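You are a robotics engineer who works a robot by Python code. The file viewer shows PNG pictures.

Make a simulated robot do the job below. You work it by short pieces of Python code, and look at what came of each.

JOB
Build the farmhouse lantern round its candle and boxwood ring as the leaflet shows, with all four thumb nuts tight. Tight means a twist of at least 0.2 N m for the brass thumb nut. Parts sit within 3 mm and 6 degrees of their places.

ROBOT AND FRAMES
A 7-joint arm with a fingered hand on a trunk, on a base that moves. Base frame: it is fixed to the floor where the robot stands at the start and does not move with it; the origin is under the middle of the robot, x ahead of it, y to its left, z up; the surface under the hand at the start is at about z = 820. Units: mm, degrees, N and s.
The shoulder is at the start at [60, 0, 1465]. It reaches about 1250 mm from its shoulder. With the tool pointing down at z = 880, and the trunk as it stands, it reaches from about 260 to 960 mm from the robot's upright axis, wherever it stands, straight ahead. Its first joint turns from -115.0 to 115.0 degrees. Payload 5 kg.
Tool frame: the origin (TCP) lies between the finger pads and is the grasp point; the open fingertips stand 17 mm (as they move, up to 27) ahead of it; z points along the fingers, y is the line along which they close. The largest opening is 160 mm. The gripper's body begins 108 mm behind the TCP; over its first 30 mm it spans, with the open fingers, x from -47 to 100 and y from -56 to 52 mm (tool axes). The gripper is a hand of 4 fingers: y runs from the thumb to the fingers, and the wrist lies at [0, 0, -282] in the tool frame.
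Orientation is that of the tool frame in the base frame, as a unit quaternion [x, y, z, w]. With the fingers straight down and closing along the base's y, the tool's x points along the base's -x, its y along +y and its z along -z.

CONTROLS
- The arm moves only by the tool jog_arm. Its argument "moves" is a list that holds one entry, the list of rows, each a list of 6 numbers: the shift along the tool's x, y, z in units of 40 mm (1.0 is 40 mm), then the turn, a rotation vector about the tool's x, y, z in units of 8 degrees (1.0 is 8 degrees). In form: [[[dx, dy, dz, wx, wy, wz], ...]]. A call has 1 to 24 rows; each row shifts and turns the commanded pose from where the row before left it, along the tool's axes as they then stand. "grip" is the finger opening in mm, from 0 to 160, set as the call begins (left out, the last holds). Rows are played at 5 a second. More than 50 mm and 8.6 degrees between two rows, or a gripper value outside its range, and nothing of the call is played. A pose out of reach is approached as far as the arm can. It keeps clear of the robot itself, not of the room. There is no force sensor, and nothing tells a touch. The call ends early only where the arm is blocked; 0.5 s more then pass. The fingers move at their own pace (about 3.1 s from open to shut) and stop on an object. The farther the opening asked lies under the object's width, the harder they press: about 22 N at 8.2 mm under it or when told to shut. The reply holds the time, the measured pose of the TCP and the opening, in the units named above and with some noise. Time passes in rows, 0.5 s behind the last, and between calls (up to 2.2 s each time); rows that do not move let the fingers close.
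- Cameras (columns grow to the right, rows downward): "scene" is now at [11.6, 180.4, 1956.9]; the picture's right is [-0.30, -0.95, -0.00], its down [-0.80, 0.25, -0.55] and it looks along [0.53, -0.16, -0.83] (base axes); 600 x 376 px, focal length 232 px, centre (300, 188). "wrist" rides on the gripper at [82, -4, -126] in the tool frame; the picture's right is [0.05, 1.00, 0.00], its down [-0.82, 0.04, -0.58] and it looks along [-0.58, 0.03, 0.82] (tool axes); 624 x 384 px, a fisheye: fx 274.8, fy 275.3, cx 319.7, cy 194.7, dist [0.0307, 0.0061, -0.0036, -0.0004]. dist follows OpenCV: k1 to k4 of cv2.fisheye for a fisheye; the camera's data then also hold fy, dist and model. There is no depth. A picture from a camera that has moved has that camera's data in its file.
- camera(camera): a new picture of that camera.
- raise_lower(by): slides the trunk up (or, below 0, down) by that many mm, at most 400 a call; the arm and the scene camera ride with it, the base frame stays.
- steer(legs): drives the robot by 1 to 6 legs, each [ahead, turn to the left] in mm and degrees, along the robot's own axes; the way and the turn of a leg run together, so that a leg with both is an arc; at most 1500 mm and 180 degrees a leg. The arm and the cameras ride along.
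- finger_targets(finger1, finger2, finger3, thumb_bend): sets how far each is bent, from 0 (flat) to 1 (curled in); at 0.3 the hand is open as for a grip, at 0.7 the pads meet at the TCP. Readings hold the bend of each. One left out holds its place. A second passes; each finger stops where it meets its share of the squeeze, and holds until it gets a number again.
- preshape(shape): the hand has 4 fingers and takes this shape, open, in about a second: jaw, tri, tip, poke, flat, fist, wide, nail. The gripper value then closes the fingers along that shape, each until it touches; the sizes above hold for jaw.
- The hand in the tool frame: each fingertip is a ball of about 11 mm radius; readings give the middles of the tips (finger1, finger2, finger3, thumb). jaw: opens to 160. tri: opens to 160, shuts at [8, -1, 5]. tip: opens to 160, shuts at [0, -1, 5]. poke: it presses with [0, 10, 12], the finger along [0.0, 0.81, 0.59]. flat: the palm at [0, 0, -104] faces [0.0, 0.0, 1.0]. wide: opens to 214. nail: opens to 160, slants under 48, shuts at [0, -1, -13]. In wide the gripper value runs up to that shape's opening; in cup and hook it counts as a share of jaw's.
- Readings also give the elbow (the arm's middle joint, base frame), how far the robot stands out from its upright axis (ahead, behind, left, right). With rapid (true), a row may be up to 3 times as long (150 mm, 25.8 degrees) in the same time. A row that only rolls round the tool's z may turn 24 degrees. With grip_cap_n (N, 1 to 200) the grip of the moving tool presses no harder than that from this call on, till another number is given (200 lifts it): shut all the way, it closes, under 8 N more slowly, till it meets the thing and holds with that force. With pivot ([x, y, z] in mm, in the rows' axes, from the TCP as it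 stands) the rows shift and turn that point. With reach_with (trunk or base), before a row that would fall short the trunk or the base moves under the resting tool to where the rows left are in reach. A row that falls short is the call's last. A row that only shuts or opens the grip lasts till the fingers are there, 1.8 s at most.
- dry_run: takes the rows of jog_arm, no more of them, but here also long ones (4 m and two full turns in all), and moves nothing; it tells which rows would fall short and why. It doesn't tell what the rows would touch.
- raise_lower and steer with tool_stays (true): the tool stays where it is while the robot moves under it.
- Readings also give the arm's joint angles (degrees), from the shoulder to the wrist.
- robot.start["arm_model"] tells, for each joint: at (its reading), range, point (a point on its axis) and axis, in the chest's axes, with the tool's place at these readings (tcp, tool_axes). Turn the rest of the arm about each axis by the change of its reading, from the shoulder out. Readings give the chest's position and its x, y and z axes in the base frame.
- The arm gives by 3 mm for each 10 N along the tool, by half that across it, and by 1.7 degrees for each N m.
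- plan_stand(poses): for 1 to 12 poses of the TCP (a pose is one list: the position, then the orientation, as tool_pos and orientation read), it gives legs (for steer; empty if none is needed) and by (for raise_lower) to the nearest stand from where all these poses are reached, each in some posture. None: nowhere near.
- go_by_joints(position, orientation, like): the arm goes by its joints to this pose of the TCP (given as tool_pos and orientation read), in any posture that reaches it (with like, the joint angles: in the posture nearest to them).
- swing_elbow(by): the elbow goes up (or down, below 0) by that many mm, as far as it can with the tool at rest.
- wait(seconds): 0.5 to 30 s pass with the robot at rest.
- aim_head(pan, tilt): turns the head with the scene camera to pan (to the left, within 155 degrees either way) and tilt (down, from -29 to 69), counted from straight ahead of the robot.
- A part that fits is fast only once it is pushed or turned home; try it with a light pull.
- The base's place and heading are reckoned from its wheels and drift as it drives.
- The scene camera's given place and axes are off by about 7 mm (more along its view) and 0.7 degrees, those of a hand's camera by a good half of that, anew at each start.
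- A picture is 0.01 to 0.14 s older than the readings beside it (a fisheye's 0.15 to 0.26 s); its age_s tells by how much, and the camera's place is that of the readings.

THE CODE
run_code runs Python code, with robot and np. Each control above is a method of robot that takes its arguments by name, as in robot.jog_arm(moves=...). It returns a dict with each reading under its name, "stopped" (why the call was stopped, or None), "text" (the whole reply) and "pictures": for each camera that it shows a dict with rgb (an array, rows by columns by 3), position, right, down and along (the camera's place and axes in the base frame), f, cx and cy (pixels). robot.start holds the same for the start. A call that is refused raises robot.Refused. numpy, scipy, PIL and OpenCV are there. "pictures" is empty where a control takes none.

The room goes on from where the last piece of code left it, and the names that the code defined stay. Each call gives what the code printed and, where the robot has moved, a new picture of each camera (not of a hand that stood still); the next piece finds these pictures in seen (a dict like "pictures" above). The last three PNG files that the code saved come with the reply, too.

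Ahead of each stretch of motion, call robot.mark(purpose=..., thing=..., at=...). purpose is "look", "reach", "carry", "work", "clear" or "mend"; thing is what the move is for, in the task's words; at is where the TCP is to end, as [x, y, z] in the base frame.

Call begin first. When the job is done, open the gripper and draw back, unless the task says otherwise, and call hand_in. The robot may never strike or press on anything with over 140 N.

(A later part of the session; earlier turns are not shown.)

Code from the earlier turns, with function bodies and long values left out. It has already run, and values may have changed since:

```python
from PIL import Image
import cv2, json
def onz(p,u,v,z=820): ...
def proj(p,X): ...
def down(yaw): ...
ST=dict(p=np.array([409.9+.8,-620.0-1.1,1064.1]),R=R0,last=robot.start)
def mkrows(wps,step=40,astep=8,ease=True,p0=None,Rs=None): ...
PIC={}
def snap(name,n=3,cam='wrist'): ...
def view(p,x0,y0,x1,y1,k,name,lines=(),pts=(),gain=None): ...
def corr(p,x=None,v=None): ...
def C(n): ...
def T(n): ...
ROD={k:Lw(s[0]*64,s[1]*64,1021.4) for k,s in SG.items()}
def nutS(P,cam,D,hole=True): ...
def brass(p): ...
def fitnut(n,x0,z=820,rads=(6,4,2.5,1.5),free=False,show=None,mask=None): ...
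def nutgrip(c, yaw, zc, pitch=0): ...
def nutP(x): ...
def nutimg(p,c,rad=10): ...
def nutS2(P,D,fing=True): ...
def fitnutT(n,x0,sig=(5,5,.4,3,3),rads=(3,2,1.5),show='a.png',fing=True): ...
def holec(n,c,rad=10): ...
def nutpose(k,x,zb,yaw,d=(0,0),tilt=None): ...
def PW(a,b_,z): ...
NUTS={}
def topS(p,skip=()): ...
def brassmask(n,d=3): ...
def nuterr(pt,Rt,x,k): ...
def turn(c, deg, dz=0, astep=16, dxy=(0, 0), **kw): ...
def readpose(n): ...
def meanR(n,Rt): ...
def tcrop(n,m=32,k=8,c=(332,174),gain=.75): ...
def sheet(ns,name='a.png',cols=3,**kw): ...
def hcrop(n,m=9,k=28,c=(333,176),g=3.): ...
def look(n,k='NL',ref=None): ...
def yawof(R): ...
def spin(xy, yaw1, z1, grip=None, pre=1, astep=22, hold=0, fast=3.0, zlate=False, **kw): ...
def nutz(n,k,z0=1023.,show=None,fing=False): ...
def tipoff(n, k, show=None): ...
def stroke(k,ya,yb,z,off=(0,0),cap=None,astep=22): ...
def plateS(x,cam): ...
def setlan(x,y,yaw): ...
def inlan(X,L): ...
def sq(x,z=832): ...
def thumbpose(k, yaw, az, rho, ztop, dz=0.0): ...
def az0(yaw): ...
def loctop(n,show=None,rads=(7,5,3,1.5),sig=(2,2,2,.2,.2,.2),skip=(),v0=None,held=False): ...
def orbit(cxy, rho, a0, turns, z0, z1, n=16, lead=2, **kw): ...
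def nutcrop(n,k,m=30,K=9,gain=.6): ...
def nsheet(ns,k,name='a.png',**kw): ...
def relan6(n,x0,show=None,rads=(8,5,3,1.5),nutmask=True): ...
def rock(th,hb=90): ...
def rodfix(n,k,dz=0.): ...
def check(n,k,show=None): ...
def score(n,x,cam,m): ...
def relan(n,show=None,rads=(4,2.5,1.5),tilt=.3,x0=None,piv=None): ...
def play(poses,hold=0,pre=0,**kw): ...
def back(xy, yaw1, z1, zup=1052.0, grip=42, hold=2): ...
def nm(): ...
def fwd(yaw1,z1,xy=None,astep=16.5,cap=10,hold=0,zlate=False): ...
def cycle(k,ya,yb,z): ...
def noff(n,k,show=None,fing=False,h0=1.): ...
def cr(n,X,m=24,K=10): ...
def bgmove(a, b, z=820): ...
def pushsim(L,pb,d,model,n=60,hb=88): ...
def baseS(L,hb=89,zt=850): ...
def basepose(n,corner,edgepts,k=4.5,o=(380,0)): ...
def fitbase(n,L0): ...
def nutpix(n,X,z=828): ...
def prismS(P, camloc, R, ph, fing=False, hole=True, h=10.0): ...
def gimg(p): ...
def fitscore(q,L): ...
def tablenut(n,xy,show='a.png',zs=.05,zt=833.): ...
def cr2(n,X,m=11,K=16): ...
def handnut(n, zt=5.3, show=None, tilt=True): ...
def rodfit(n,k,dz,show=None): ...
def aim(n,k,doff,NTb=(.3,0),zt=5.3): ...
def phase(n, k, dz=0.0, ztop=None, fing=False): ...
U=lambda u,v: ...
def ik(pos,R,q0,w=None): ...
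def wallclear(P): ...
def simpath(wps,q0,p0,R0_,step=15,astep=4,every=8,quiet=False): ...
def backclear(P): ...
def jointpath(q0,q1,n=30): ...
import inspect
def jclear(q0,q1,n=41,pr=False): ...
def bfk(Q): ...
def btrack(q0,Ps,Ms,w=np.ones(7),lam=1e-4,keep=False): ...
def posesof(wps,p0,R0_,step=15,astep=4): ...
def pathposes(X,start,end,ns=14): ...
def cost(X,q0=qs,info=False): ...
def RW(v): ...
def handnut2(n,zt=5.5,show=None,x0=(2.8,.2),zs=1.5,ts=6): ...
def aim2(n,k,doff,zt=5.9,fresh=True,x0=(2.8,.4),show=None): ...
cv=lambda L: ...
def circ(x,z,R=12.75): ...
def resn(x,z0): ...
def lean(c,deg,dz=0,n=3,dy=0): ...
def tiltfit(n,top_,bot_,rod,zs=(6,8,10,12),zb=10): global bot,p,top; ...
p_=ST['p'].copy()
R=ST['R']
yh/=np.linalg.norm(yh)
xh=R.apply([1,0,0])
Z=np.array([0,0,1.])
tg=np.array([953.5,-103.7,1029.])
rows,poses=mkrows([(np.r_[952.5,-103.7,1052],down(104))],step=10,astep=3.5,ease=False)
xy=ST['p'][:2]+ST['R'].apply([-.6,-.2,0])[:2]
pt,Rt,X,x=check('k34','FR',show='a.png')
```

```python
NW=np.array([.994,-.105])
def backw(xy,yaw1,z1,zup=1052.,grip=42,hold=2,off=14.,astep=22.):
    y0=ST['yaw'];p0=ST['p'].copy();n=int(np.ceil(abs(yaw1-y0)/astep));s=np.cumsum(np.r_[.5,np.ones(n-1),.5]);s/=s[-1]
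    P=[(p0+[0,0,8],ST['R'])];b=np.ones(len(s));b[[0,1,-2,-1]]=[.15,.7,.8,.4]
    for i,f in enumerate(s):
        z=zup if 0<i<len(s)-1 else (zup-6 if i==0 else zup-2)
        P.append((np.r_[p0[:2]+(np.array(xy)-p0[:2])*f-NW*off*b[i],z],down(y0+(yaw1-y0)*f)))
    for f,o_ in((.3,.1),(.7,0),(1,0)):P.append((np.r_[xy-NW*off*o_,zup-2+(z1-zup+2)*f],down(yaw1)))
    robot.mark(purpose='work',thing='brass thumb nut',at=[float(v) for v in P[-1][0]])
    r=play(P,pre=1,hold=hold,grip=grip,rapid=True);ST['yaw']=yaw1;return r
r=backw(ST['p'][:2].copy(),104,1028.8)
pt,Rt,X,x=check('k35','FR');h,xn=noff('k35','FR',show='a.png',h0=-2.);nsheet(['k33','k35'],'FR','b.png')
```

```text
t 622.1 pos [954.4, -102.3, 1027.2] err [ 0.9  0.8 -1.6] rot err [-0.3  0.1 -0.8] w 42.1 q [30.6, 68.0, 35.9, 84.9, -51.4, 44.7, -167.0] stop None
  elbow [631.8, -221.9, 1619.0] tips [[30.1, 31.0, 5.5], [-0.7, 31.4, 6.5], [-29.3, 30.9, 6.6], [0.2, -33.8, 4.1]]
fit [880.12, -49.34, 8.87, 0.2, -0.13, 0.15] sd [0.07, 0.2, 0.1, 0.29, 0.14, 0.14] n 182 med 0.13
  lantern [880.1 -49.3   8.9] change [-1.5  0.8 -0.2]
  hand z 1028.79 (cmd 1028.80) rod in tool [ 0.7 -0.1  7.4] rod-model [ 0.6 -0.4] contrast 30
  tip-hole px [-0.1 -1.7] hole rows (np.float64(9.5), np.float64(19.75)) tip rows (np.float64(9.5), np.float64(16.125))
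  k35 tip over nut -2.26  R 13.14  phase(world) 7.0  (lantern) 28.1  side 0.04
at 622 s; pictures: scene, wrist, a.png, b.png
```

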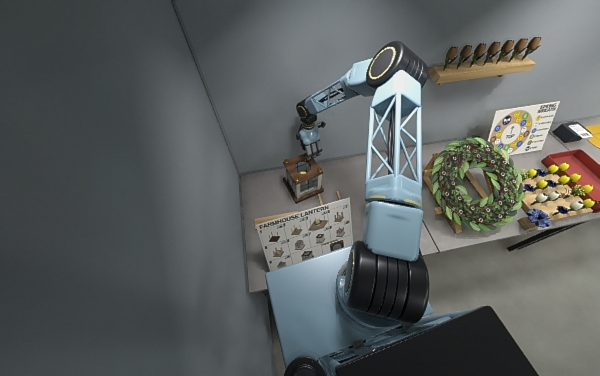

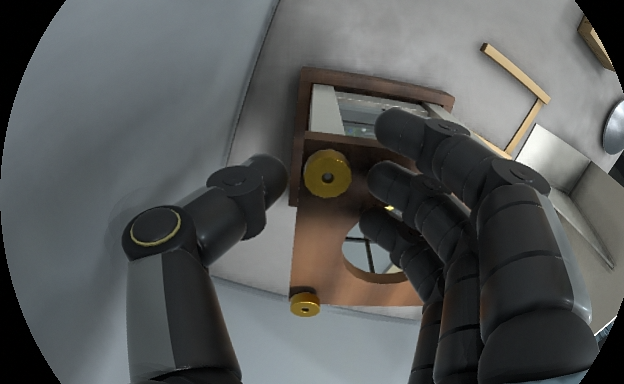

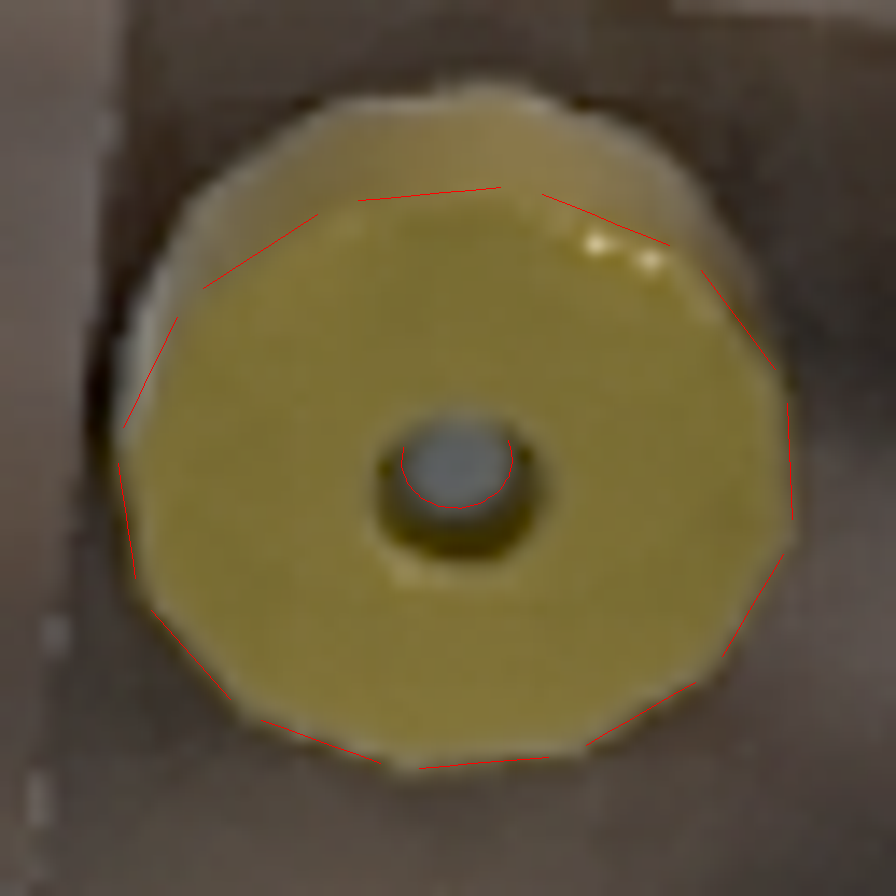

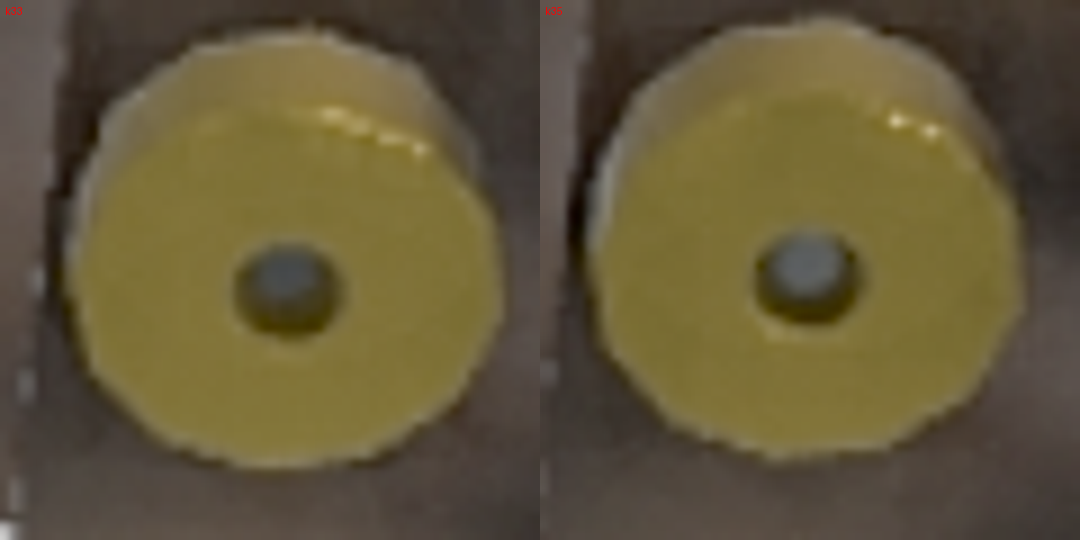

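```python
def cyclew(k,ya,yb,z,h0,astep=15):
    r=fwd(yb,z-.4,astep=astep)
    if r['gripper_width']<10.5 or r['stopped']:print('!! pinch lost');return None
    backw(ST['p'][:2].copy(),ya,z);n=nm();pt,Rt,X,x=check(n,k);e=Rt.inv().apply(X-pt);h,xn=noff(n,k,h0=h0,show='a.png')
    if np.abs(e[:2]).max()>2.5 or abs(x[3])>3:print('!! off centre');return None
    return n,h
ns=['k35'];h=-2.26
for i in range(2):
    o_=cyclew('FR',104,-122,1028.4,h+.6)
    if o_ is None:break
    ns.append(o_[0]);h=o_[1]
nsheet(ns,'FR','b.png')
```

```text
t 626.7 pos [952.0, -103.4, 1026.5] err [-1.5 -0.3 -1.5] rot err [-0.3 -0.  -0.9] w 18.6 q [0.4, 61.8, -11.0, 85.2, 16.6, 34.7, 13.4] stop None
  elbow [670.4, -11.8, 1663.8] tips [[30.4, 14.3, 5.6], [-0.1, 20.7, 6.7], [-30.0, 13.6, 3.9], [0.1, -21.3, 2.6]]
t 631.7 pos [955.0, -103.0, 1026.7] err [ 1.5  0.1 -1.7] rot err [-0.  -0.  -0.4] w 43.2 q [30.7, 68.1, 36.0, 84.8, -51.2, 44.5, -167.6] stop None
  elbow [632.4, -221.5, 1617.0] tips [[30.3, 31.3, 6.6], [0.8, 31.7, 7.5], [-29.5, 30.5, 6.4], [0.5, -35.3, 4.1]]
fit [880.31, -50.17, 8.94, 0.19, -0.2, 0.03] sd [0.07, 0.21, 0.1, 0.31, 0.15, 0.13] n 182 med 0.13
  lantern [880.3 -50.2   8.9] change [ 0.2 -0.8  0.1]
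  hand z 1027.40 (cmd 1028.40) rod in tool [1.2 1.4 6. ] rod-model [ 0.4 -0.7] contrast 55
  tip-hole px [-0.1 -1. ] hole rows (np.float64(8.875), np.float64(18.875)) tip rows (np.float64(9.625), np.float64(16.125))
  m45 tip over nut -1.62  R 13.09  phase(world) 24.4  (lantern) 15.5  side 0.01
t 636.6 pos [952.6, -102.3, 1027.2] err [-0.9  0.8 -0.8] rot err [ 0.   0.2 -0.9] w 11.8 q [0.6, 61.8, -10.9, 84.9, 17.0, 35.1, 13.1] stop None
  elbow [670.6, -14.7, 1662.5] tips [[29.7, 14.3, 6.3], [-0.4, 18.0, 7.4], [-30.1, 12.9, 6.2], [0.3, -18.4, 3.6]]
t 641.8 pos [952.8, -103.1, 1028.4] err [-0.7 -0.   0. ] rot err [-0.3  0.2 -0.4] w 41.8 q [31.1, 68.2, 36.6, 84.9, -52.0, 45.1, -167.1] stop None
  elbow [630.6, -223.2, 1615.7] tips [[29.8, 30.6, 8.0], [-0.2, 32.3, 6.5], [-30.1, 32.4, 6.0], [0.2, -34.3, 4.1]]
fit [879.38, -49.13, 8.87, 0.23, -0.05, -0.08] sd [0.07, 0.2, 0.1, 0.28, 0.13, 0.13] n 186 med 0.13
  lantern [879.4 -49.1   8.9] change [-0.9  1.  -0.1]
  hand z 1027.81 (cmd 1028.40) rod in tool [-0.3  0.   6.4] rod-model [ 0.5 -0.5] contrast 66
  tip-hole px [-0.  -0.3] hole rows (np.float64(9.375), np.float64(19.0)) tip rows (np.float64(11.0), np.float64(16.875))
  m46 tip over nut -1.06  R 13.11  phase(world) 9.7  (lantern) 0.8  side 0.12
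at 642 s; pictures: scene, wrist, a.png, b.png
```

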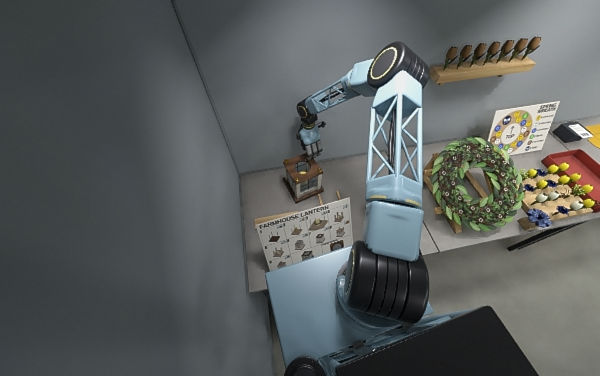

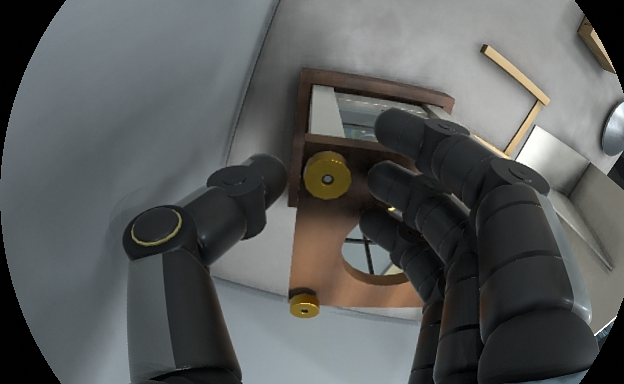

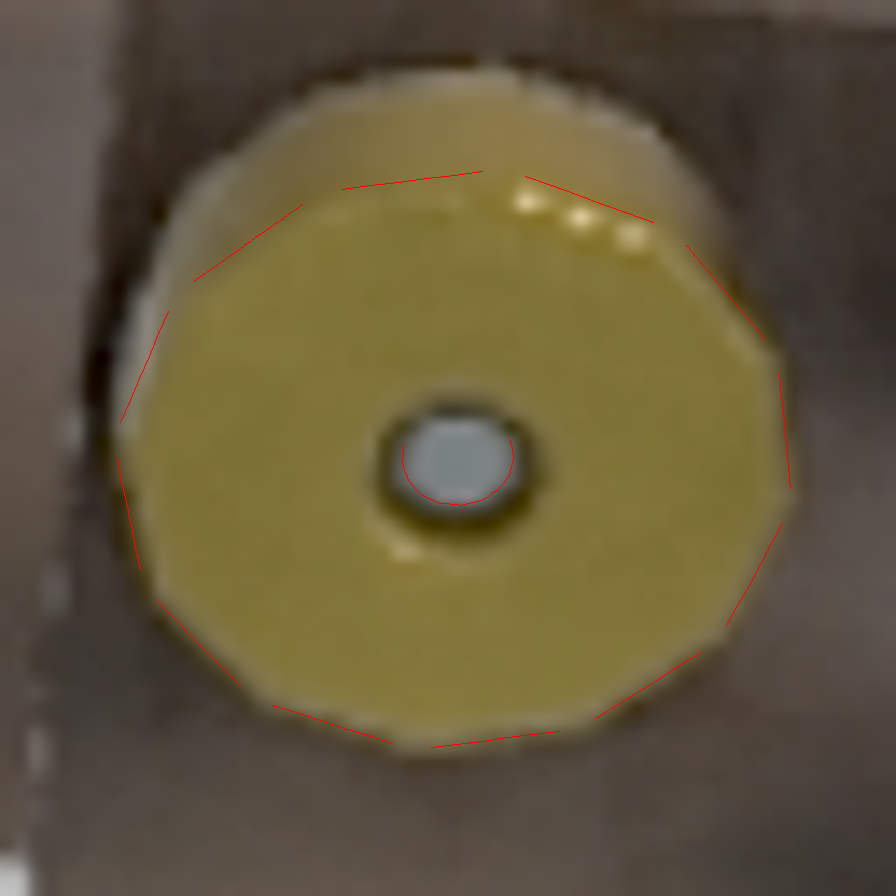

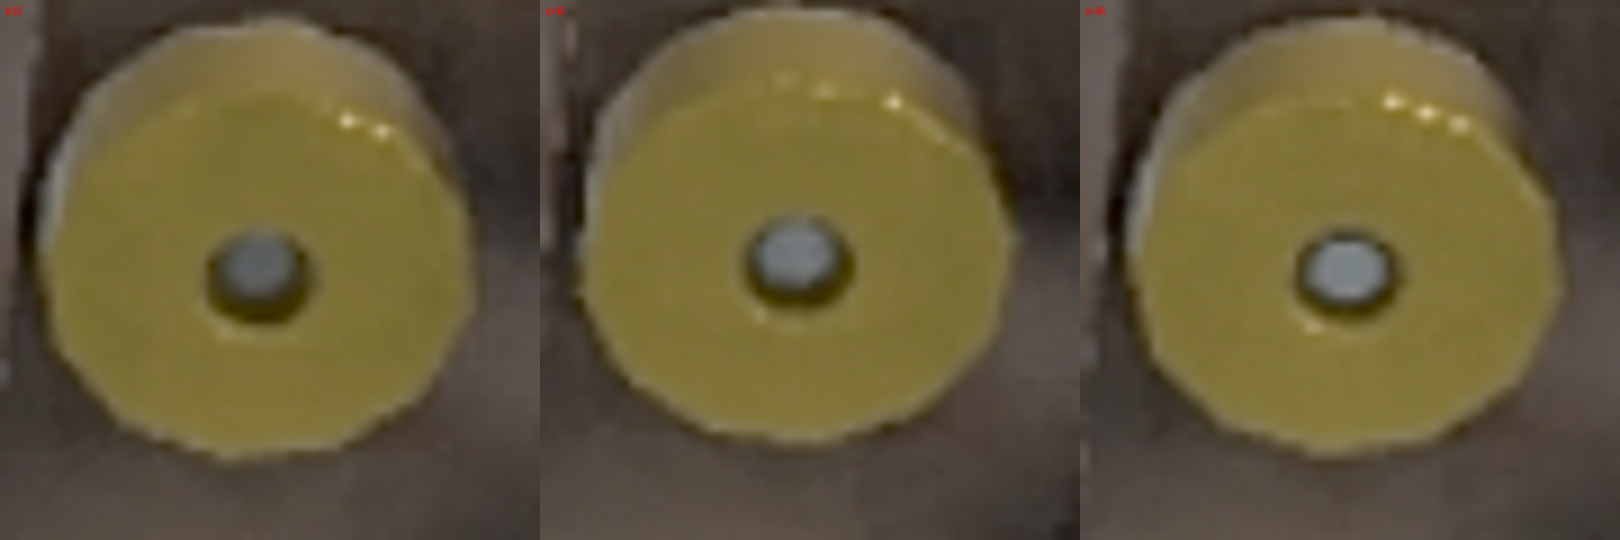

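```python
ns=[ns[-1]]
for i in range(2):
    o_=cyclew('FR',104,-122,1028.2,h+.6)
    if o_ is None:break
    ns.append(o_[0]);h=o_[1]
nsheet(ns,'FR','b.png')
```

```text
t 646.5 pos [952.1, -102.0, 1026.3] err [-1.4  1.1 -1.5] rot err [ 0.1  0.3 -0.6] w 19.3 q [1.1, 61.8, -10.2, 84.8, 15.9, 35.1, 13.4] stop None
  elbow [669.2, -16.1, 1664.4] tips [[30.1, 14.4, 5.1], [-0.2, 21.1, 5.1], [-29.7, 15.1, 4.9], [-0.1, -21.1, 3.3]]
t 651.5 pos [953.7, -102.3, 1027.0] err [ 0.2  0.8 -1.2] rot err [-0.2 -0.  -0.5] w 41.6 q [31.2, 68.4, 36.9, 85.1, -52.6, 45.0, -166.4] stop None
  elbow [628.3, -224.3, 1618.1] tips [[30.0, 32.2, 5.7], [0.0, 31.9, 6.8], [-30.1, 30.9, 6.2], [0.5, -33.3, 4.1]]
fit [880.76, -50.56, 8.94, 0.27, -0.08, -0.06] sd [0.06, 0.2, 0.09, 0.31, 0.15, 0.14] n 188 med 0.13
  lantern [880.8 -50.6   8.9] change [ 1.4 -1.4  0.1]
  hand z 1027.14 (cmd 1028.20) rod in tool [1.3 0.1 5.7] rod-model [ 0.5 -0.6] contrast 72
  tip-hole px [ 0. -0.] hole rows (np.float64(9.125), np.float64(18.75)) tip rows (np.float64(10.75), np.float64(17.375))
  m47 tip over nut -0.39  R 13.11  phase(world) 25.7  (lantern) 16.8  side 0.09
t 656.2 pos [950.8, -104.7, 1028.0] err [-2.7 -1.6  0.2] rot err [-0.1  0.1 -0.6] w 17.1 q [1.4, 61.6, -9.8, 85.2, 15.2, 34.5, 13.9] stop None
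  elbow [670.0, -19.0, 1665.7] tips [[30.0, 14.8, 5.0], [0.5, 23.5, 6.1], [-30.4, 15.2, 5.1], [0.1, -20.7, 3.3]]
t 661.2 pos [953.7, -102.8, 1027.4] err [ 0.2  0.3 -0.8] rot err [-0.   0.2 -0.5] w 42.7 q [31.5, 68.4, 37.3, 85.1, -52.8, 45.3, -166.5] stop None
  elbow [628.0, -228.1, 1617.2] tips [[29.9, 30.8, 5.6], [-0.1, 31.2, 6.7], [-31.0, 31.8, 5.6], [0.0, -33.6, 4.6]]
fit [879.96, -49.22, 8.76, 0.05, -0.02, -0.08] sd [0.06, 0.19, 0.1, 0.28, 0.13, 0.13] n 190 med 0.15
  lantern [880.  -49.2   8.8] change [-0.8  1.3 -0.2]
  hand z 1028.49 (cmd 1028.20) rod in tool [ 1.  -0.6  7.1] rod-model [ 0.6 -0.5] contrast 69
  tip-hole px [0.  0.3] hole rows (np.float64(7.625), np.float64(17.5)) tip rows (np.float64(8.0), np.float64(16.375))
  m48 tip over nut -0.03  R 13.15  phase(world) 11.4  (lantern) 2.6  side 0.10
at 661 s; pictures: scene, wrist, a.png, b.png
```

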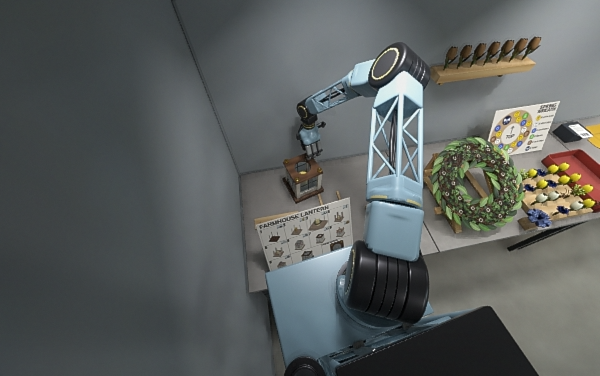

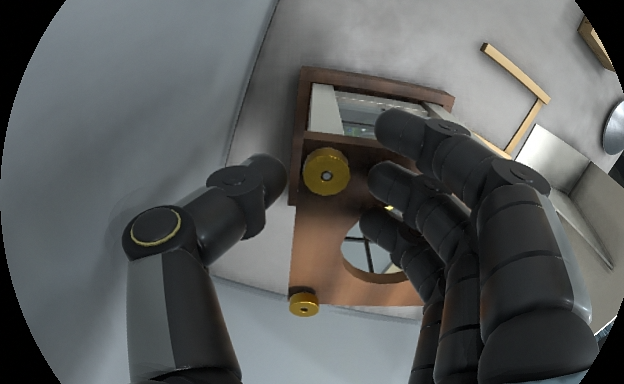

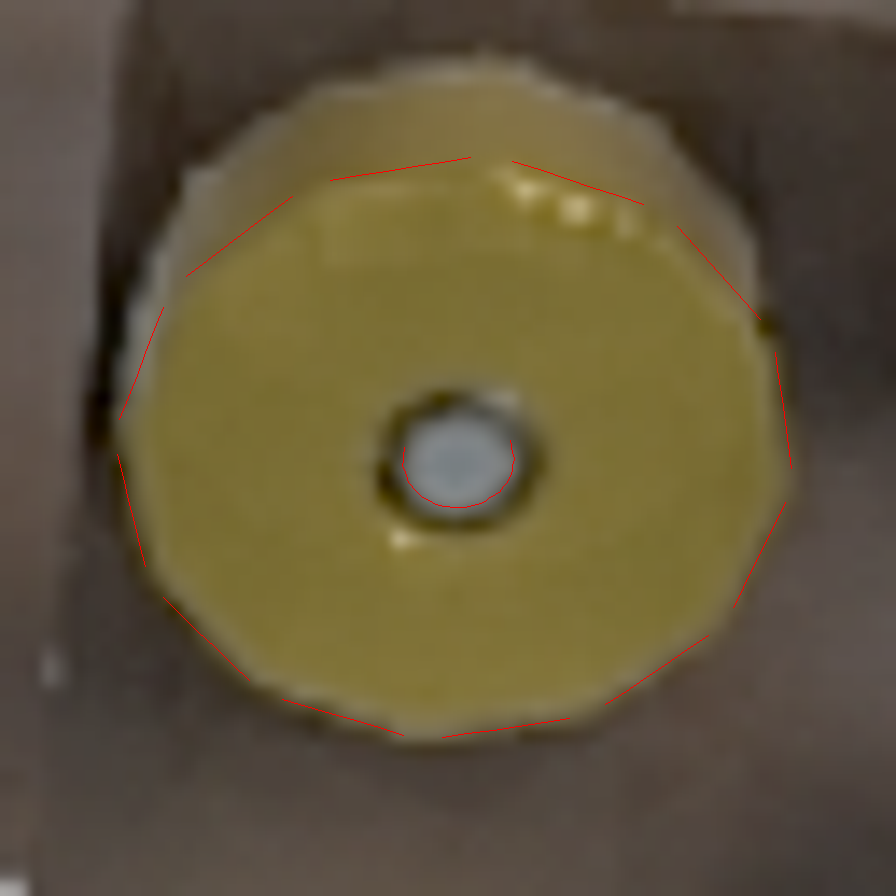

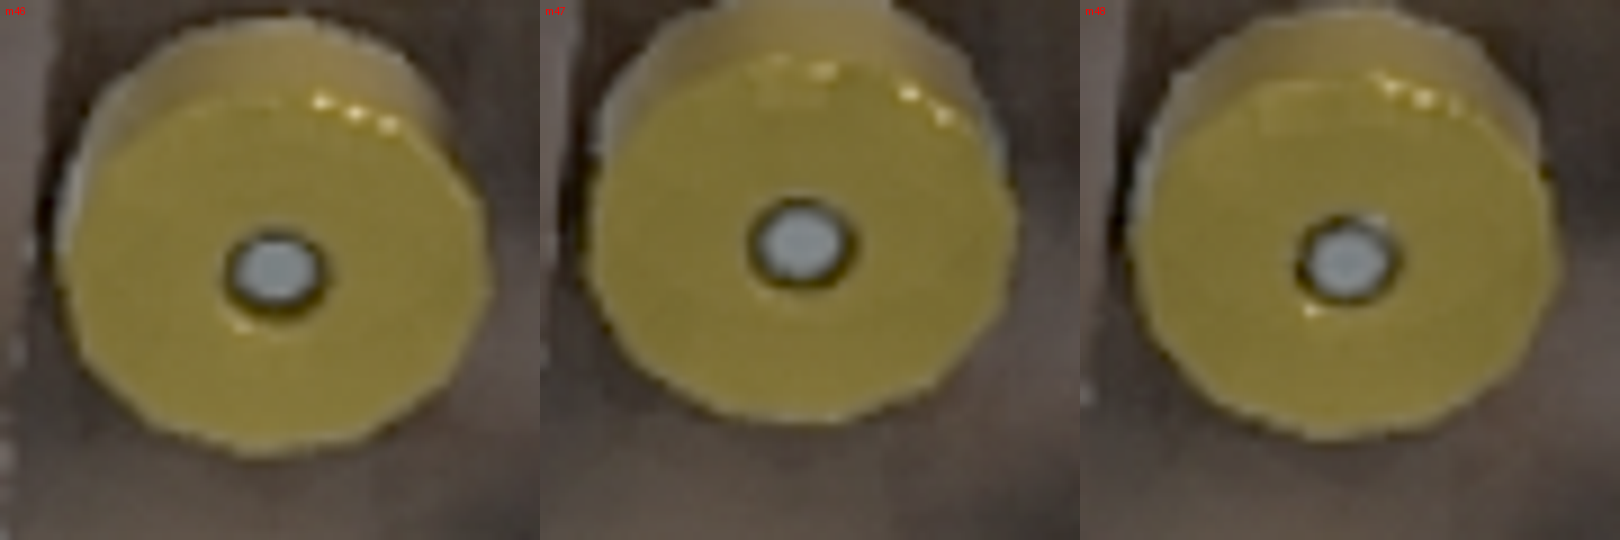

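```python
ns=[ns[-1]]
o_=cyclew('FR',104,-122,1028.0,h+.6);print(o_)
if o_:ns.append(o_[0]);h=o_[1];phase(ns[0],'FR');phase(ns[1],'FR')
nsheet(ns,'FR','b.png')
```

```text
t 665.8 pos [953.3, -102.7, 1026.9] err [-0.2  0.4 -0.7] rot err [ 0.   0.4 -0.6] w 18.2 q [1.4, 61.7, -9.6, 84.9, 14.9, 35.0, 14.2] stop None
  elbow [666.9, -16.3, 1663.4] tips [[29.6, 15.5, 5.0], [0.0, 21.7, 7.6], [-30.0, 16.1, 4.9], [-0.3, -19.8, 3.5]]
t 670.8 pos [953.6, -102.9, 1027.0] err [ 0.1  0.2 -1. ] rot err [-0.3  0.2 -0.2] w 42.6 q [31.5, 68.6, 37.4, 85.0, -53.1, 45.5, -166.7] stop None
  elbow [629.2, -229.5, 1613.4] tips [[30.4, 31.5, 6.3], [-0.6, 32.0, 6.5], [-30.4, 31.2, 5.7], [0.4, -33.4, 4.1]]
fit [879.52, -50.1, 8.94, 0.5, -0.22, -0.01] sd [0.06, 0.17, 0.07, 0.28, 0.14, 0.12] n 194 med 0.13
  lantern [879.5 -50.1   8.9] change [-0.4 -0.9  0.2]
  hand z 1027.47 (cmd 1028.00) rod in tool [ 2.1 -0.   6.1] rod-model [ 0.4 -1.4] contrast 78
  tip-hole px [ 0.6 -0.1] hole rows (np.float64(7.375), np.float64(17.875)) tip rows (np.float64(7.625), np.float64(16.75))
  m49 tip over nut 0.50  R 13.15  phase(world) 26.0  (lantern) 17.1  side 0.08
('m49', np.float64(0.504556230461073))
  m48 phase 9.7 amp 0.14 res 0.05
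  m49 phase 23.9 amp 0.12 res 0.06
at 671 s; pictures: scene, wrist, a.png, b.png
```

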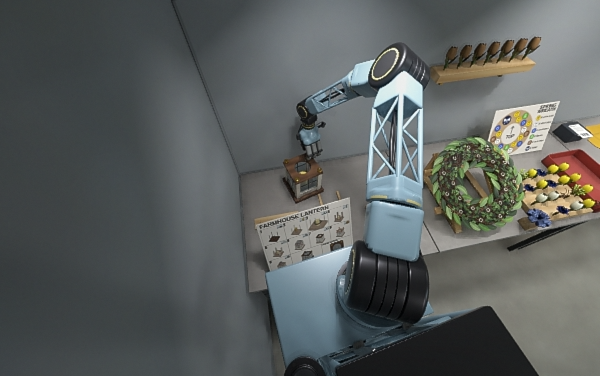

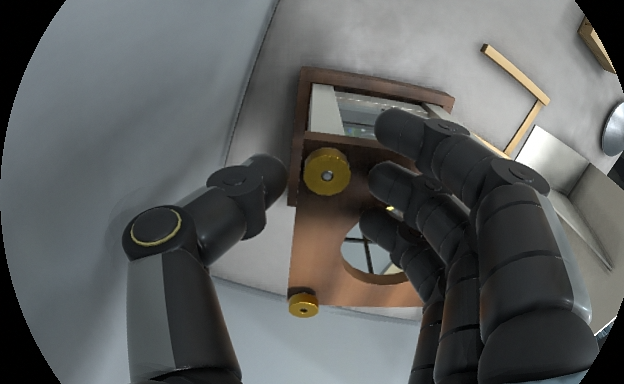

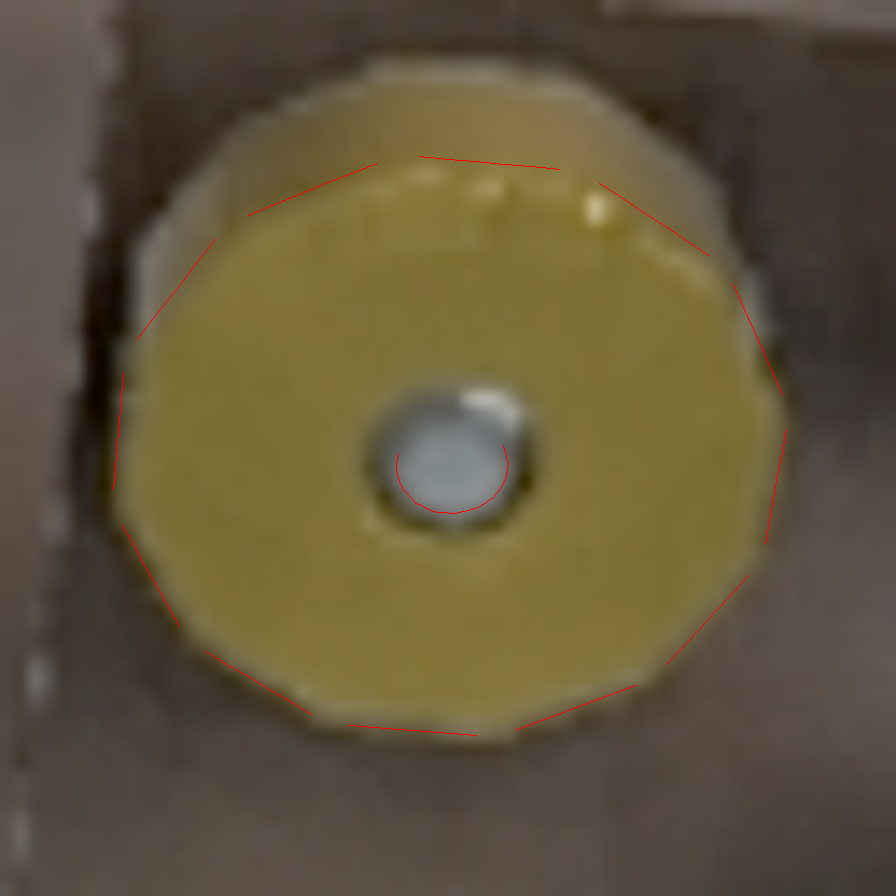

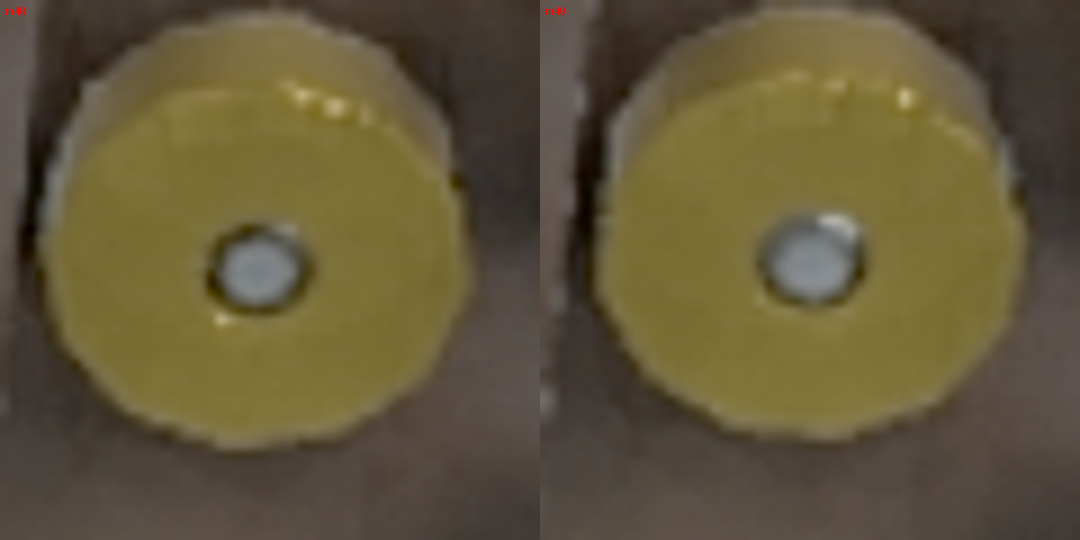

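```python
def piece(yaw1,k,first=False,z=None,xy=None):
    z=ST['p'][2] if z is None else z;xy=ST['p'][:2].copy() if xy is None else xy
    robot.mark(purpose='work',thing='brass thumb nut',at=[float(v) for v in np.r_[xy,z]])
    r=spin(xy,yaw1,z,grip=10 if first else None,pre=1 if first else 0,astep=14,hold=1,fast=5,**(dict(grip_cap_n=10) if first else {}))
    n=nm();snap(n,n=5);x=relan(n);print('  lantern',x.round(2));setlan(*x[:3]);ph=phase(n,k,x[3],fing=True);return n,ph,r
xy=ST['p'][:2]+ST['R'].apply([.6,0,0])[:2]
n1,ph1,r=piece(29,'FR',first=True,z=1027.6,xy=xy);print('expected if it follows',(24.5-75)%30);sheet(['m49',n1],'a.png')
```

```text
t 673.8 pos [953.6, -104.2, 1027.1] err [-0.1 -0.5 -0.5] rot err [-0.  -0.4 -0.4] w 17.5 q [22.8, 63.7, 22.7, 85.3, -34.5, 37.7, -102.6] stop None
  elbow [646.6, -167.2, 1650.7] tips [[29.7, 13.1, 4.3], [0.2, 21.0, 5.5], [-30.1, 13.6, 4.7], [1.1, -21.4, 3.0]]
fit [880.36, -49.58, 8.93, -0.33, 0.01, -0.01] sd [0.06, 0.03, 0.04, 0.1, 0.06, 0.09] n 333 med 0.1
  lantern [880.4 -49.6   8.9  -0.3   0.   -0. ]
  m50 phase 10.9 amp 0.18 res 0.05
expected if it follows 9.5
at 674 s; pictures: scene, wrist, a.png
```

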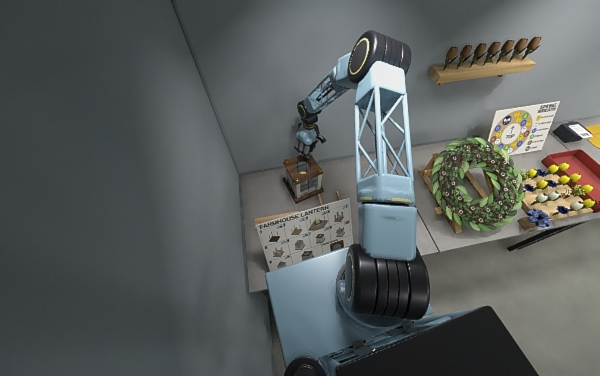

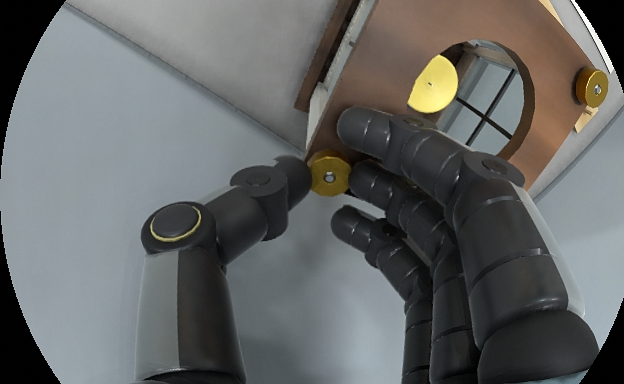

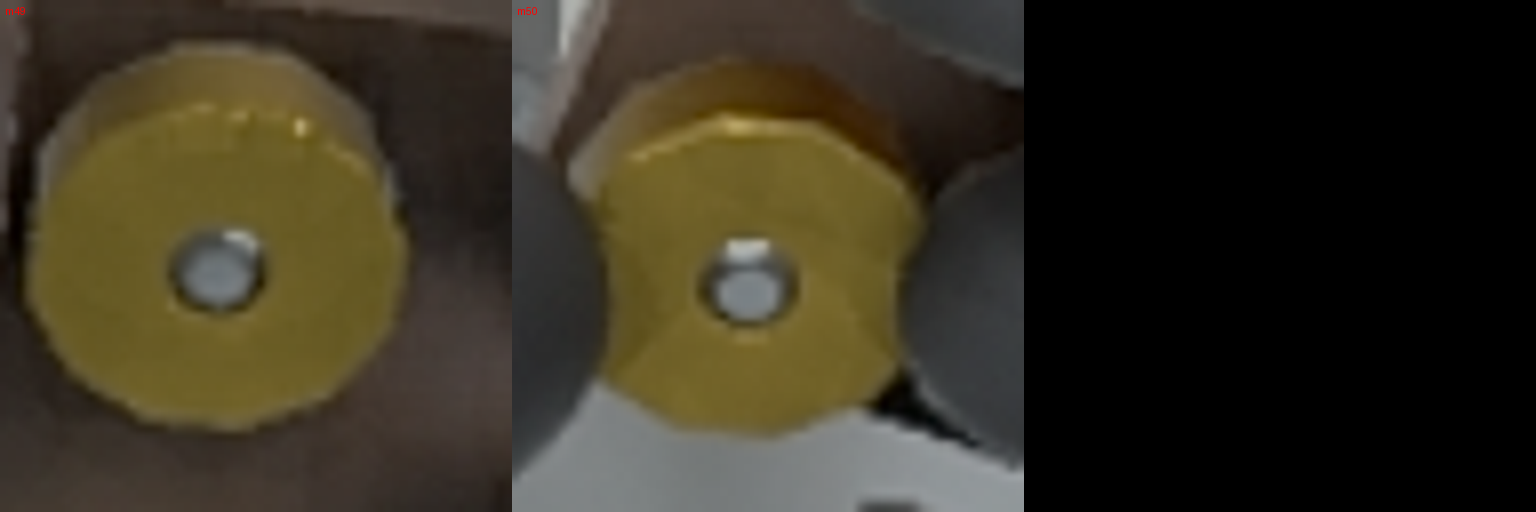

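```python
ns=[n1];ph=ph1
for y in(-46,-122):
    d=y-ST['yaw'];n1,ph1,r=piece(y,'FR');lag=(ph1-(ph+d)+15)%30-15;ph=ph1;ns.append(n1);t=np.array(r['fingertips']);print('lag %.1f'%lag,'pinch',t[1,1]-t[3,1])
    if abs(lag)>3.5 or t[1,1]-t[3,1]<34:break
sheet(ns,'a.png')
```

```text
t 675.6 pos [952.4, -103.9, 1028.0] err [-1.3 -0.2  0.4] rot err [-0.2 -0.1 -0.3] w 15.6 q [12.3, 61.3, 6.7, 85.2, -11.0, 34.0, -43.8] stop None
  elbow [658.3, -90.1, 1668.9] tips [[30.5, 11.6, 4.2], [-0.5, 21.6, 6.6], [-29.3, 12.5, 5.5], [-0.3, -19.8, 3.6]]
fit [882.24, -46.0, 6.45, -0.36, 0.36, -0.24] sd [0.23, 0.11, 0.1, 0.23, 0.2, 0.21] n 184 med 0.05
  lantern [882.2 -46.    6.5  -0.4   0.4  -0.2]
  m51 phase 29.9 amp 0.17 res 0.07
lag 4.0 pinch 41.400000000000006
at 676 s; pictures: scene, wrist, a.png
```

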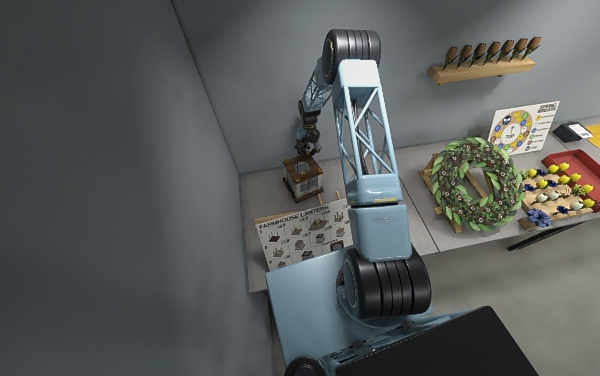

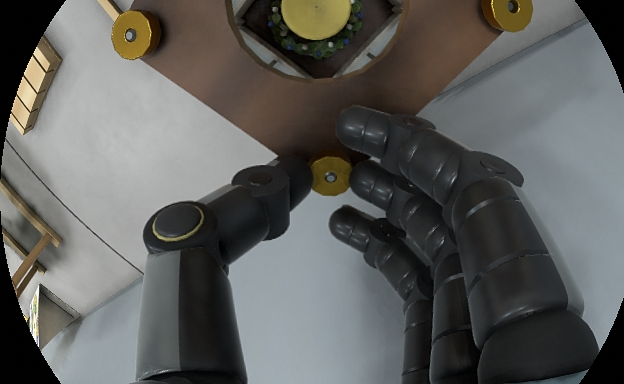

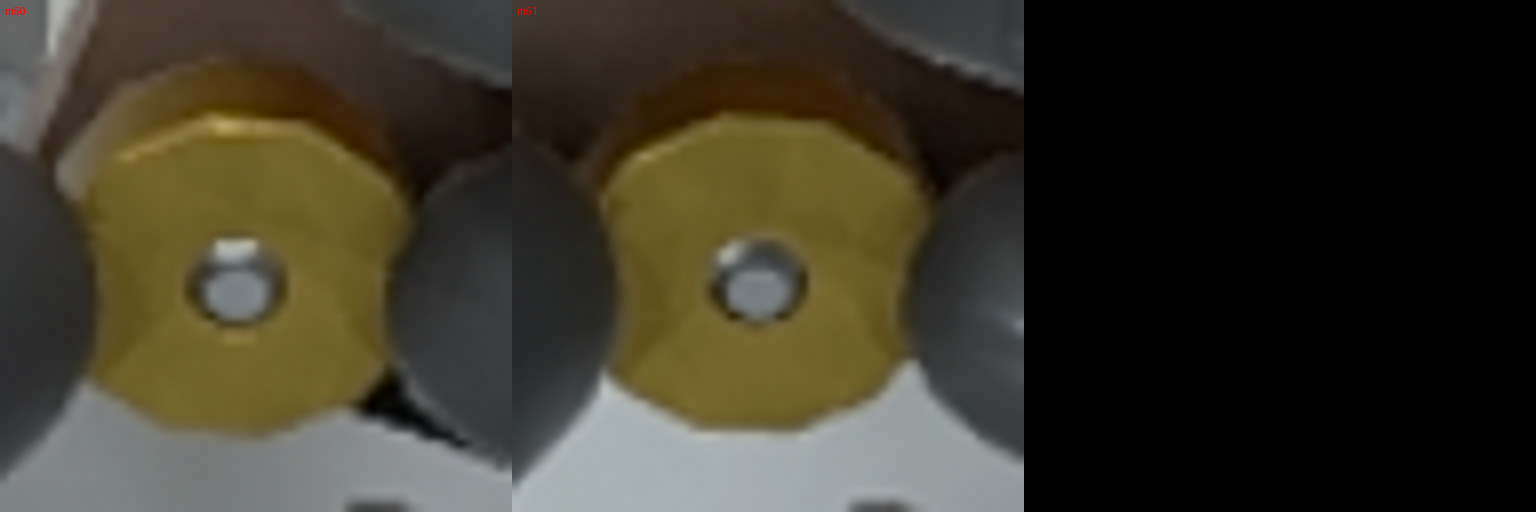

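```python
setlan(880.2,-49.7,8.9);p=C('m51')
x=relan('m51',show='a.png',rads=(2,1.5));print(x.round(2))
for k in('NR','FL'):
    X,q=rodfix('m51',k);print(k,(X-ROD[k]).round(1))
view(p,0,0,624,200,2.4,'b.png',gain=.7,pts=[ROD[k] for k in ROD])
```

```text
fit [882.25, -46.0, 6.44, -0.37, 0.35, -0.24] sd [0.23, 0.11, 0.1, 0.23, 0.2, 0.21] n 184 med 0.05
[882.2 -46.    6.4  -0.4   0.3  -0.2]
NR [-0.2  3.3  0. ]
Traceback (most recent call last):
  File "code313", line 4, in <module>
    X,q=rodfix('m51',k);print(k,(X-ROD[k]).round(1))
        ~~~~~~^^^^^^^^^
  File "code218", line 3, in rodfix
    b=cv2.resize(a[v0-m:v0+m+1,u0-m:u0+m+1],None,fx=K,fy=K,interpolation=cv2.INTER_CUBIC);yy,xx=np.mgrid[:b.shape[0],:b.shape[1]];d=np.hypot(xx-(m+.5)*K,yy-(m+.5)*K)/K
cv2.error: OpenCV(4.12.0) /io/opencv/modules/imgproc/src/resize.cpp:4208: error: (-215:Assertion failed) !ssize.empty() in function 'resize'
at 676 s; pictures: a.png
```

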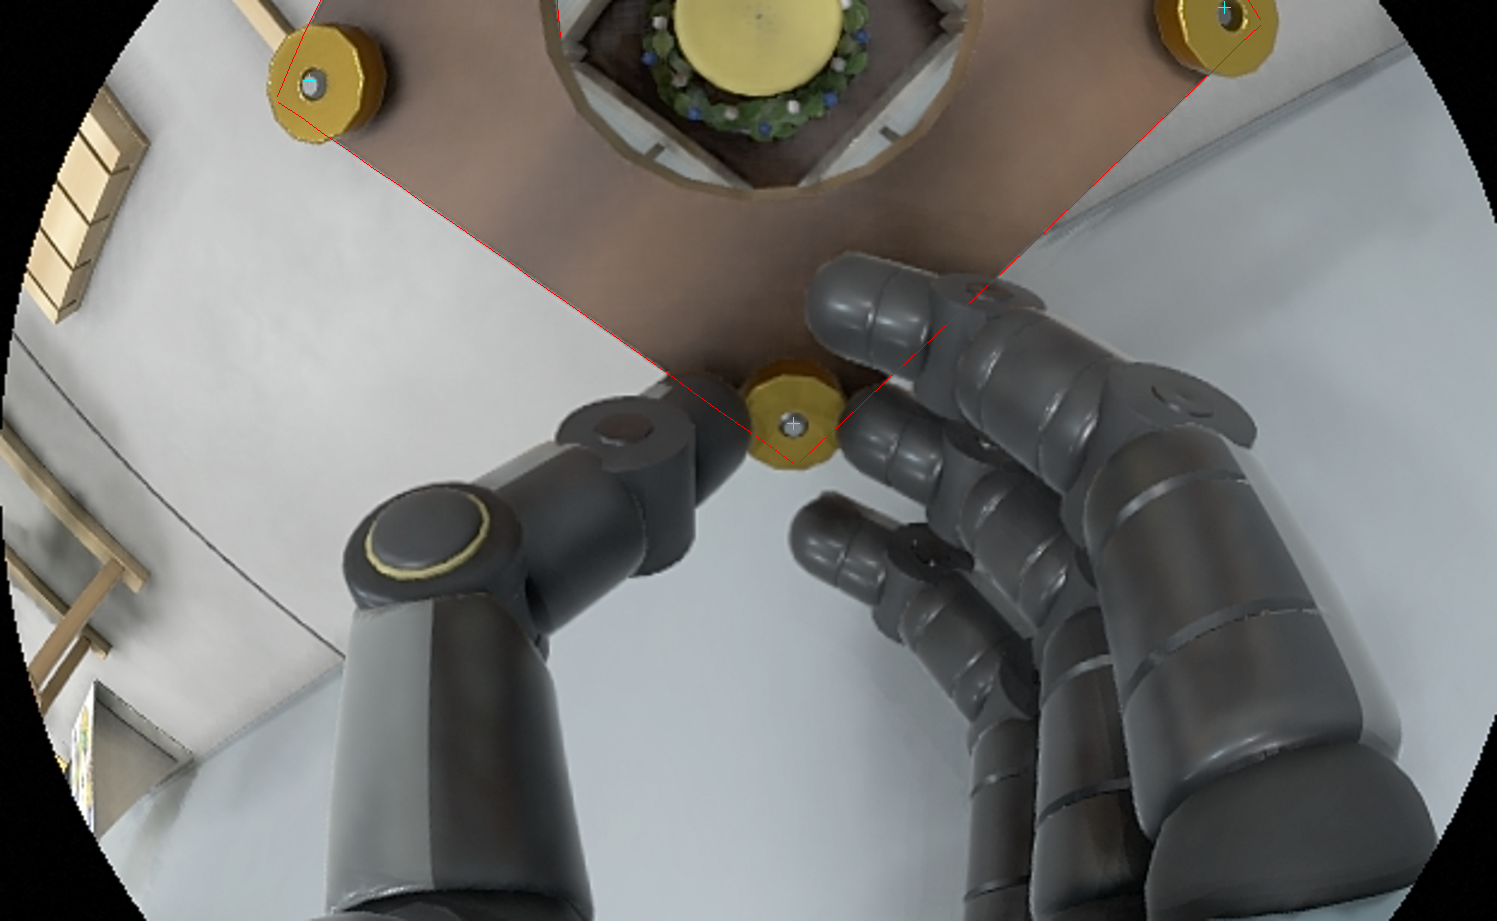

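```python
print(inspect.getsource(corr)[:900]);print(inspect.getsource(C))
ps=snap('s52',n=12,cam='scene');u,v=proj(ps,ROD['NL'])[0].astype(int)
a=[cv2.resize(PIC[n]['rgb'][v-28:v+26,u-18:u+36],None,fx=12,fy=12,interpolation=cv2.INTER_CUBIC) for n in('s29','s52')];Image.fromarray(np.hstack(a)).save('a.png')
for n in('s29','s52'):
    im=PIC[n]['rgb'].astype(float);o_=[]
    for k in('NL','NR','FL'):
        u,v=proj(PIC[n],ROD[k]-[0,0,4])[0].astype(int);w=im[v-5:v+6,u-5:u+6];m=np.clip(w[...,1]-w[...,2]-18,0,None);yy,xx=np.mgrid[-5:6,-5:6];uu,vv=u+(xx*m).sum()/m.sum(),v+(yy*m).sum()/m.sum();o_.append((round(uu,2),round(vv,2),onz(PIC[n],uu,vv,1017)[:2].round(1).tolist()))
    print(n,o_)
L=[(np.r_[1054+.106*y,y,820],np.r_[1054+.106*(y+20),y+20,820]) for y in range(-700,280,40)]
view(C('m51'),0,0,624,384,2.4,'b.png',gain=.9,lines=L);view(C('m50'),0,0,624,384,2.4,'c.png',gain=.9,lines=L)
```

```text
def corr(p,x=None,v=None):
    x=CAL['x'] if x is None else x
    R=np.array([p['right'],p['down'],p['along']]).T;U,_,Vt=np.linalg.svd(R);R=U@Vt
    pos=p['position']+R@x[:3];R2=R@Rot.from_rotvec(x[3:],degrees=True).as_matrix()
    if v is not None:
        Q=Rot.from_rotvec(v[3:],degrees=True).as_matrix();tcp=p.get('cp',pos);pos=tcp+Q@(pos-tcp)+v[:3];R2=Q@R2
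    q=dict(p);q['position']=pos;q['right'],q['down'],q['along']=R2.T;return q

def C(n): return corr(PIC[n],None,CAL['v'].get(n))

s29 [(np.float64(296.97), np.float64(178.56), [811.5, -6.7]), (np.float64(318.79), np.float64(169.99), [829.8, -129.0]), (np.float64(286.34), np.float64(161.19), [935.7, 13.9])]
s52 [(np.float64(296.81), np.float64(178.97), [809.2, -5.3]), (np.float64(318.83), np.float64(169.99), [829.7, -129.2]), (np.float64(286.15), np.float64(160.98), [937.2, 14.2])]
at 676 s; pictures: a.png, b.png, c.png
```

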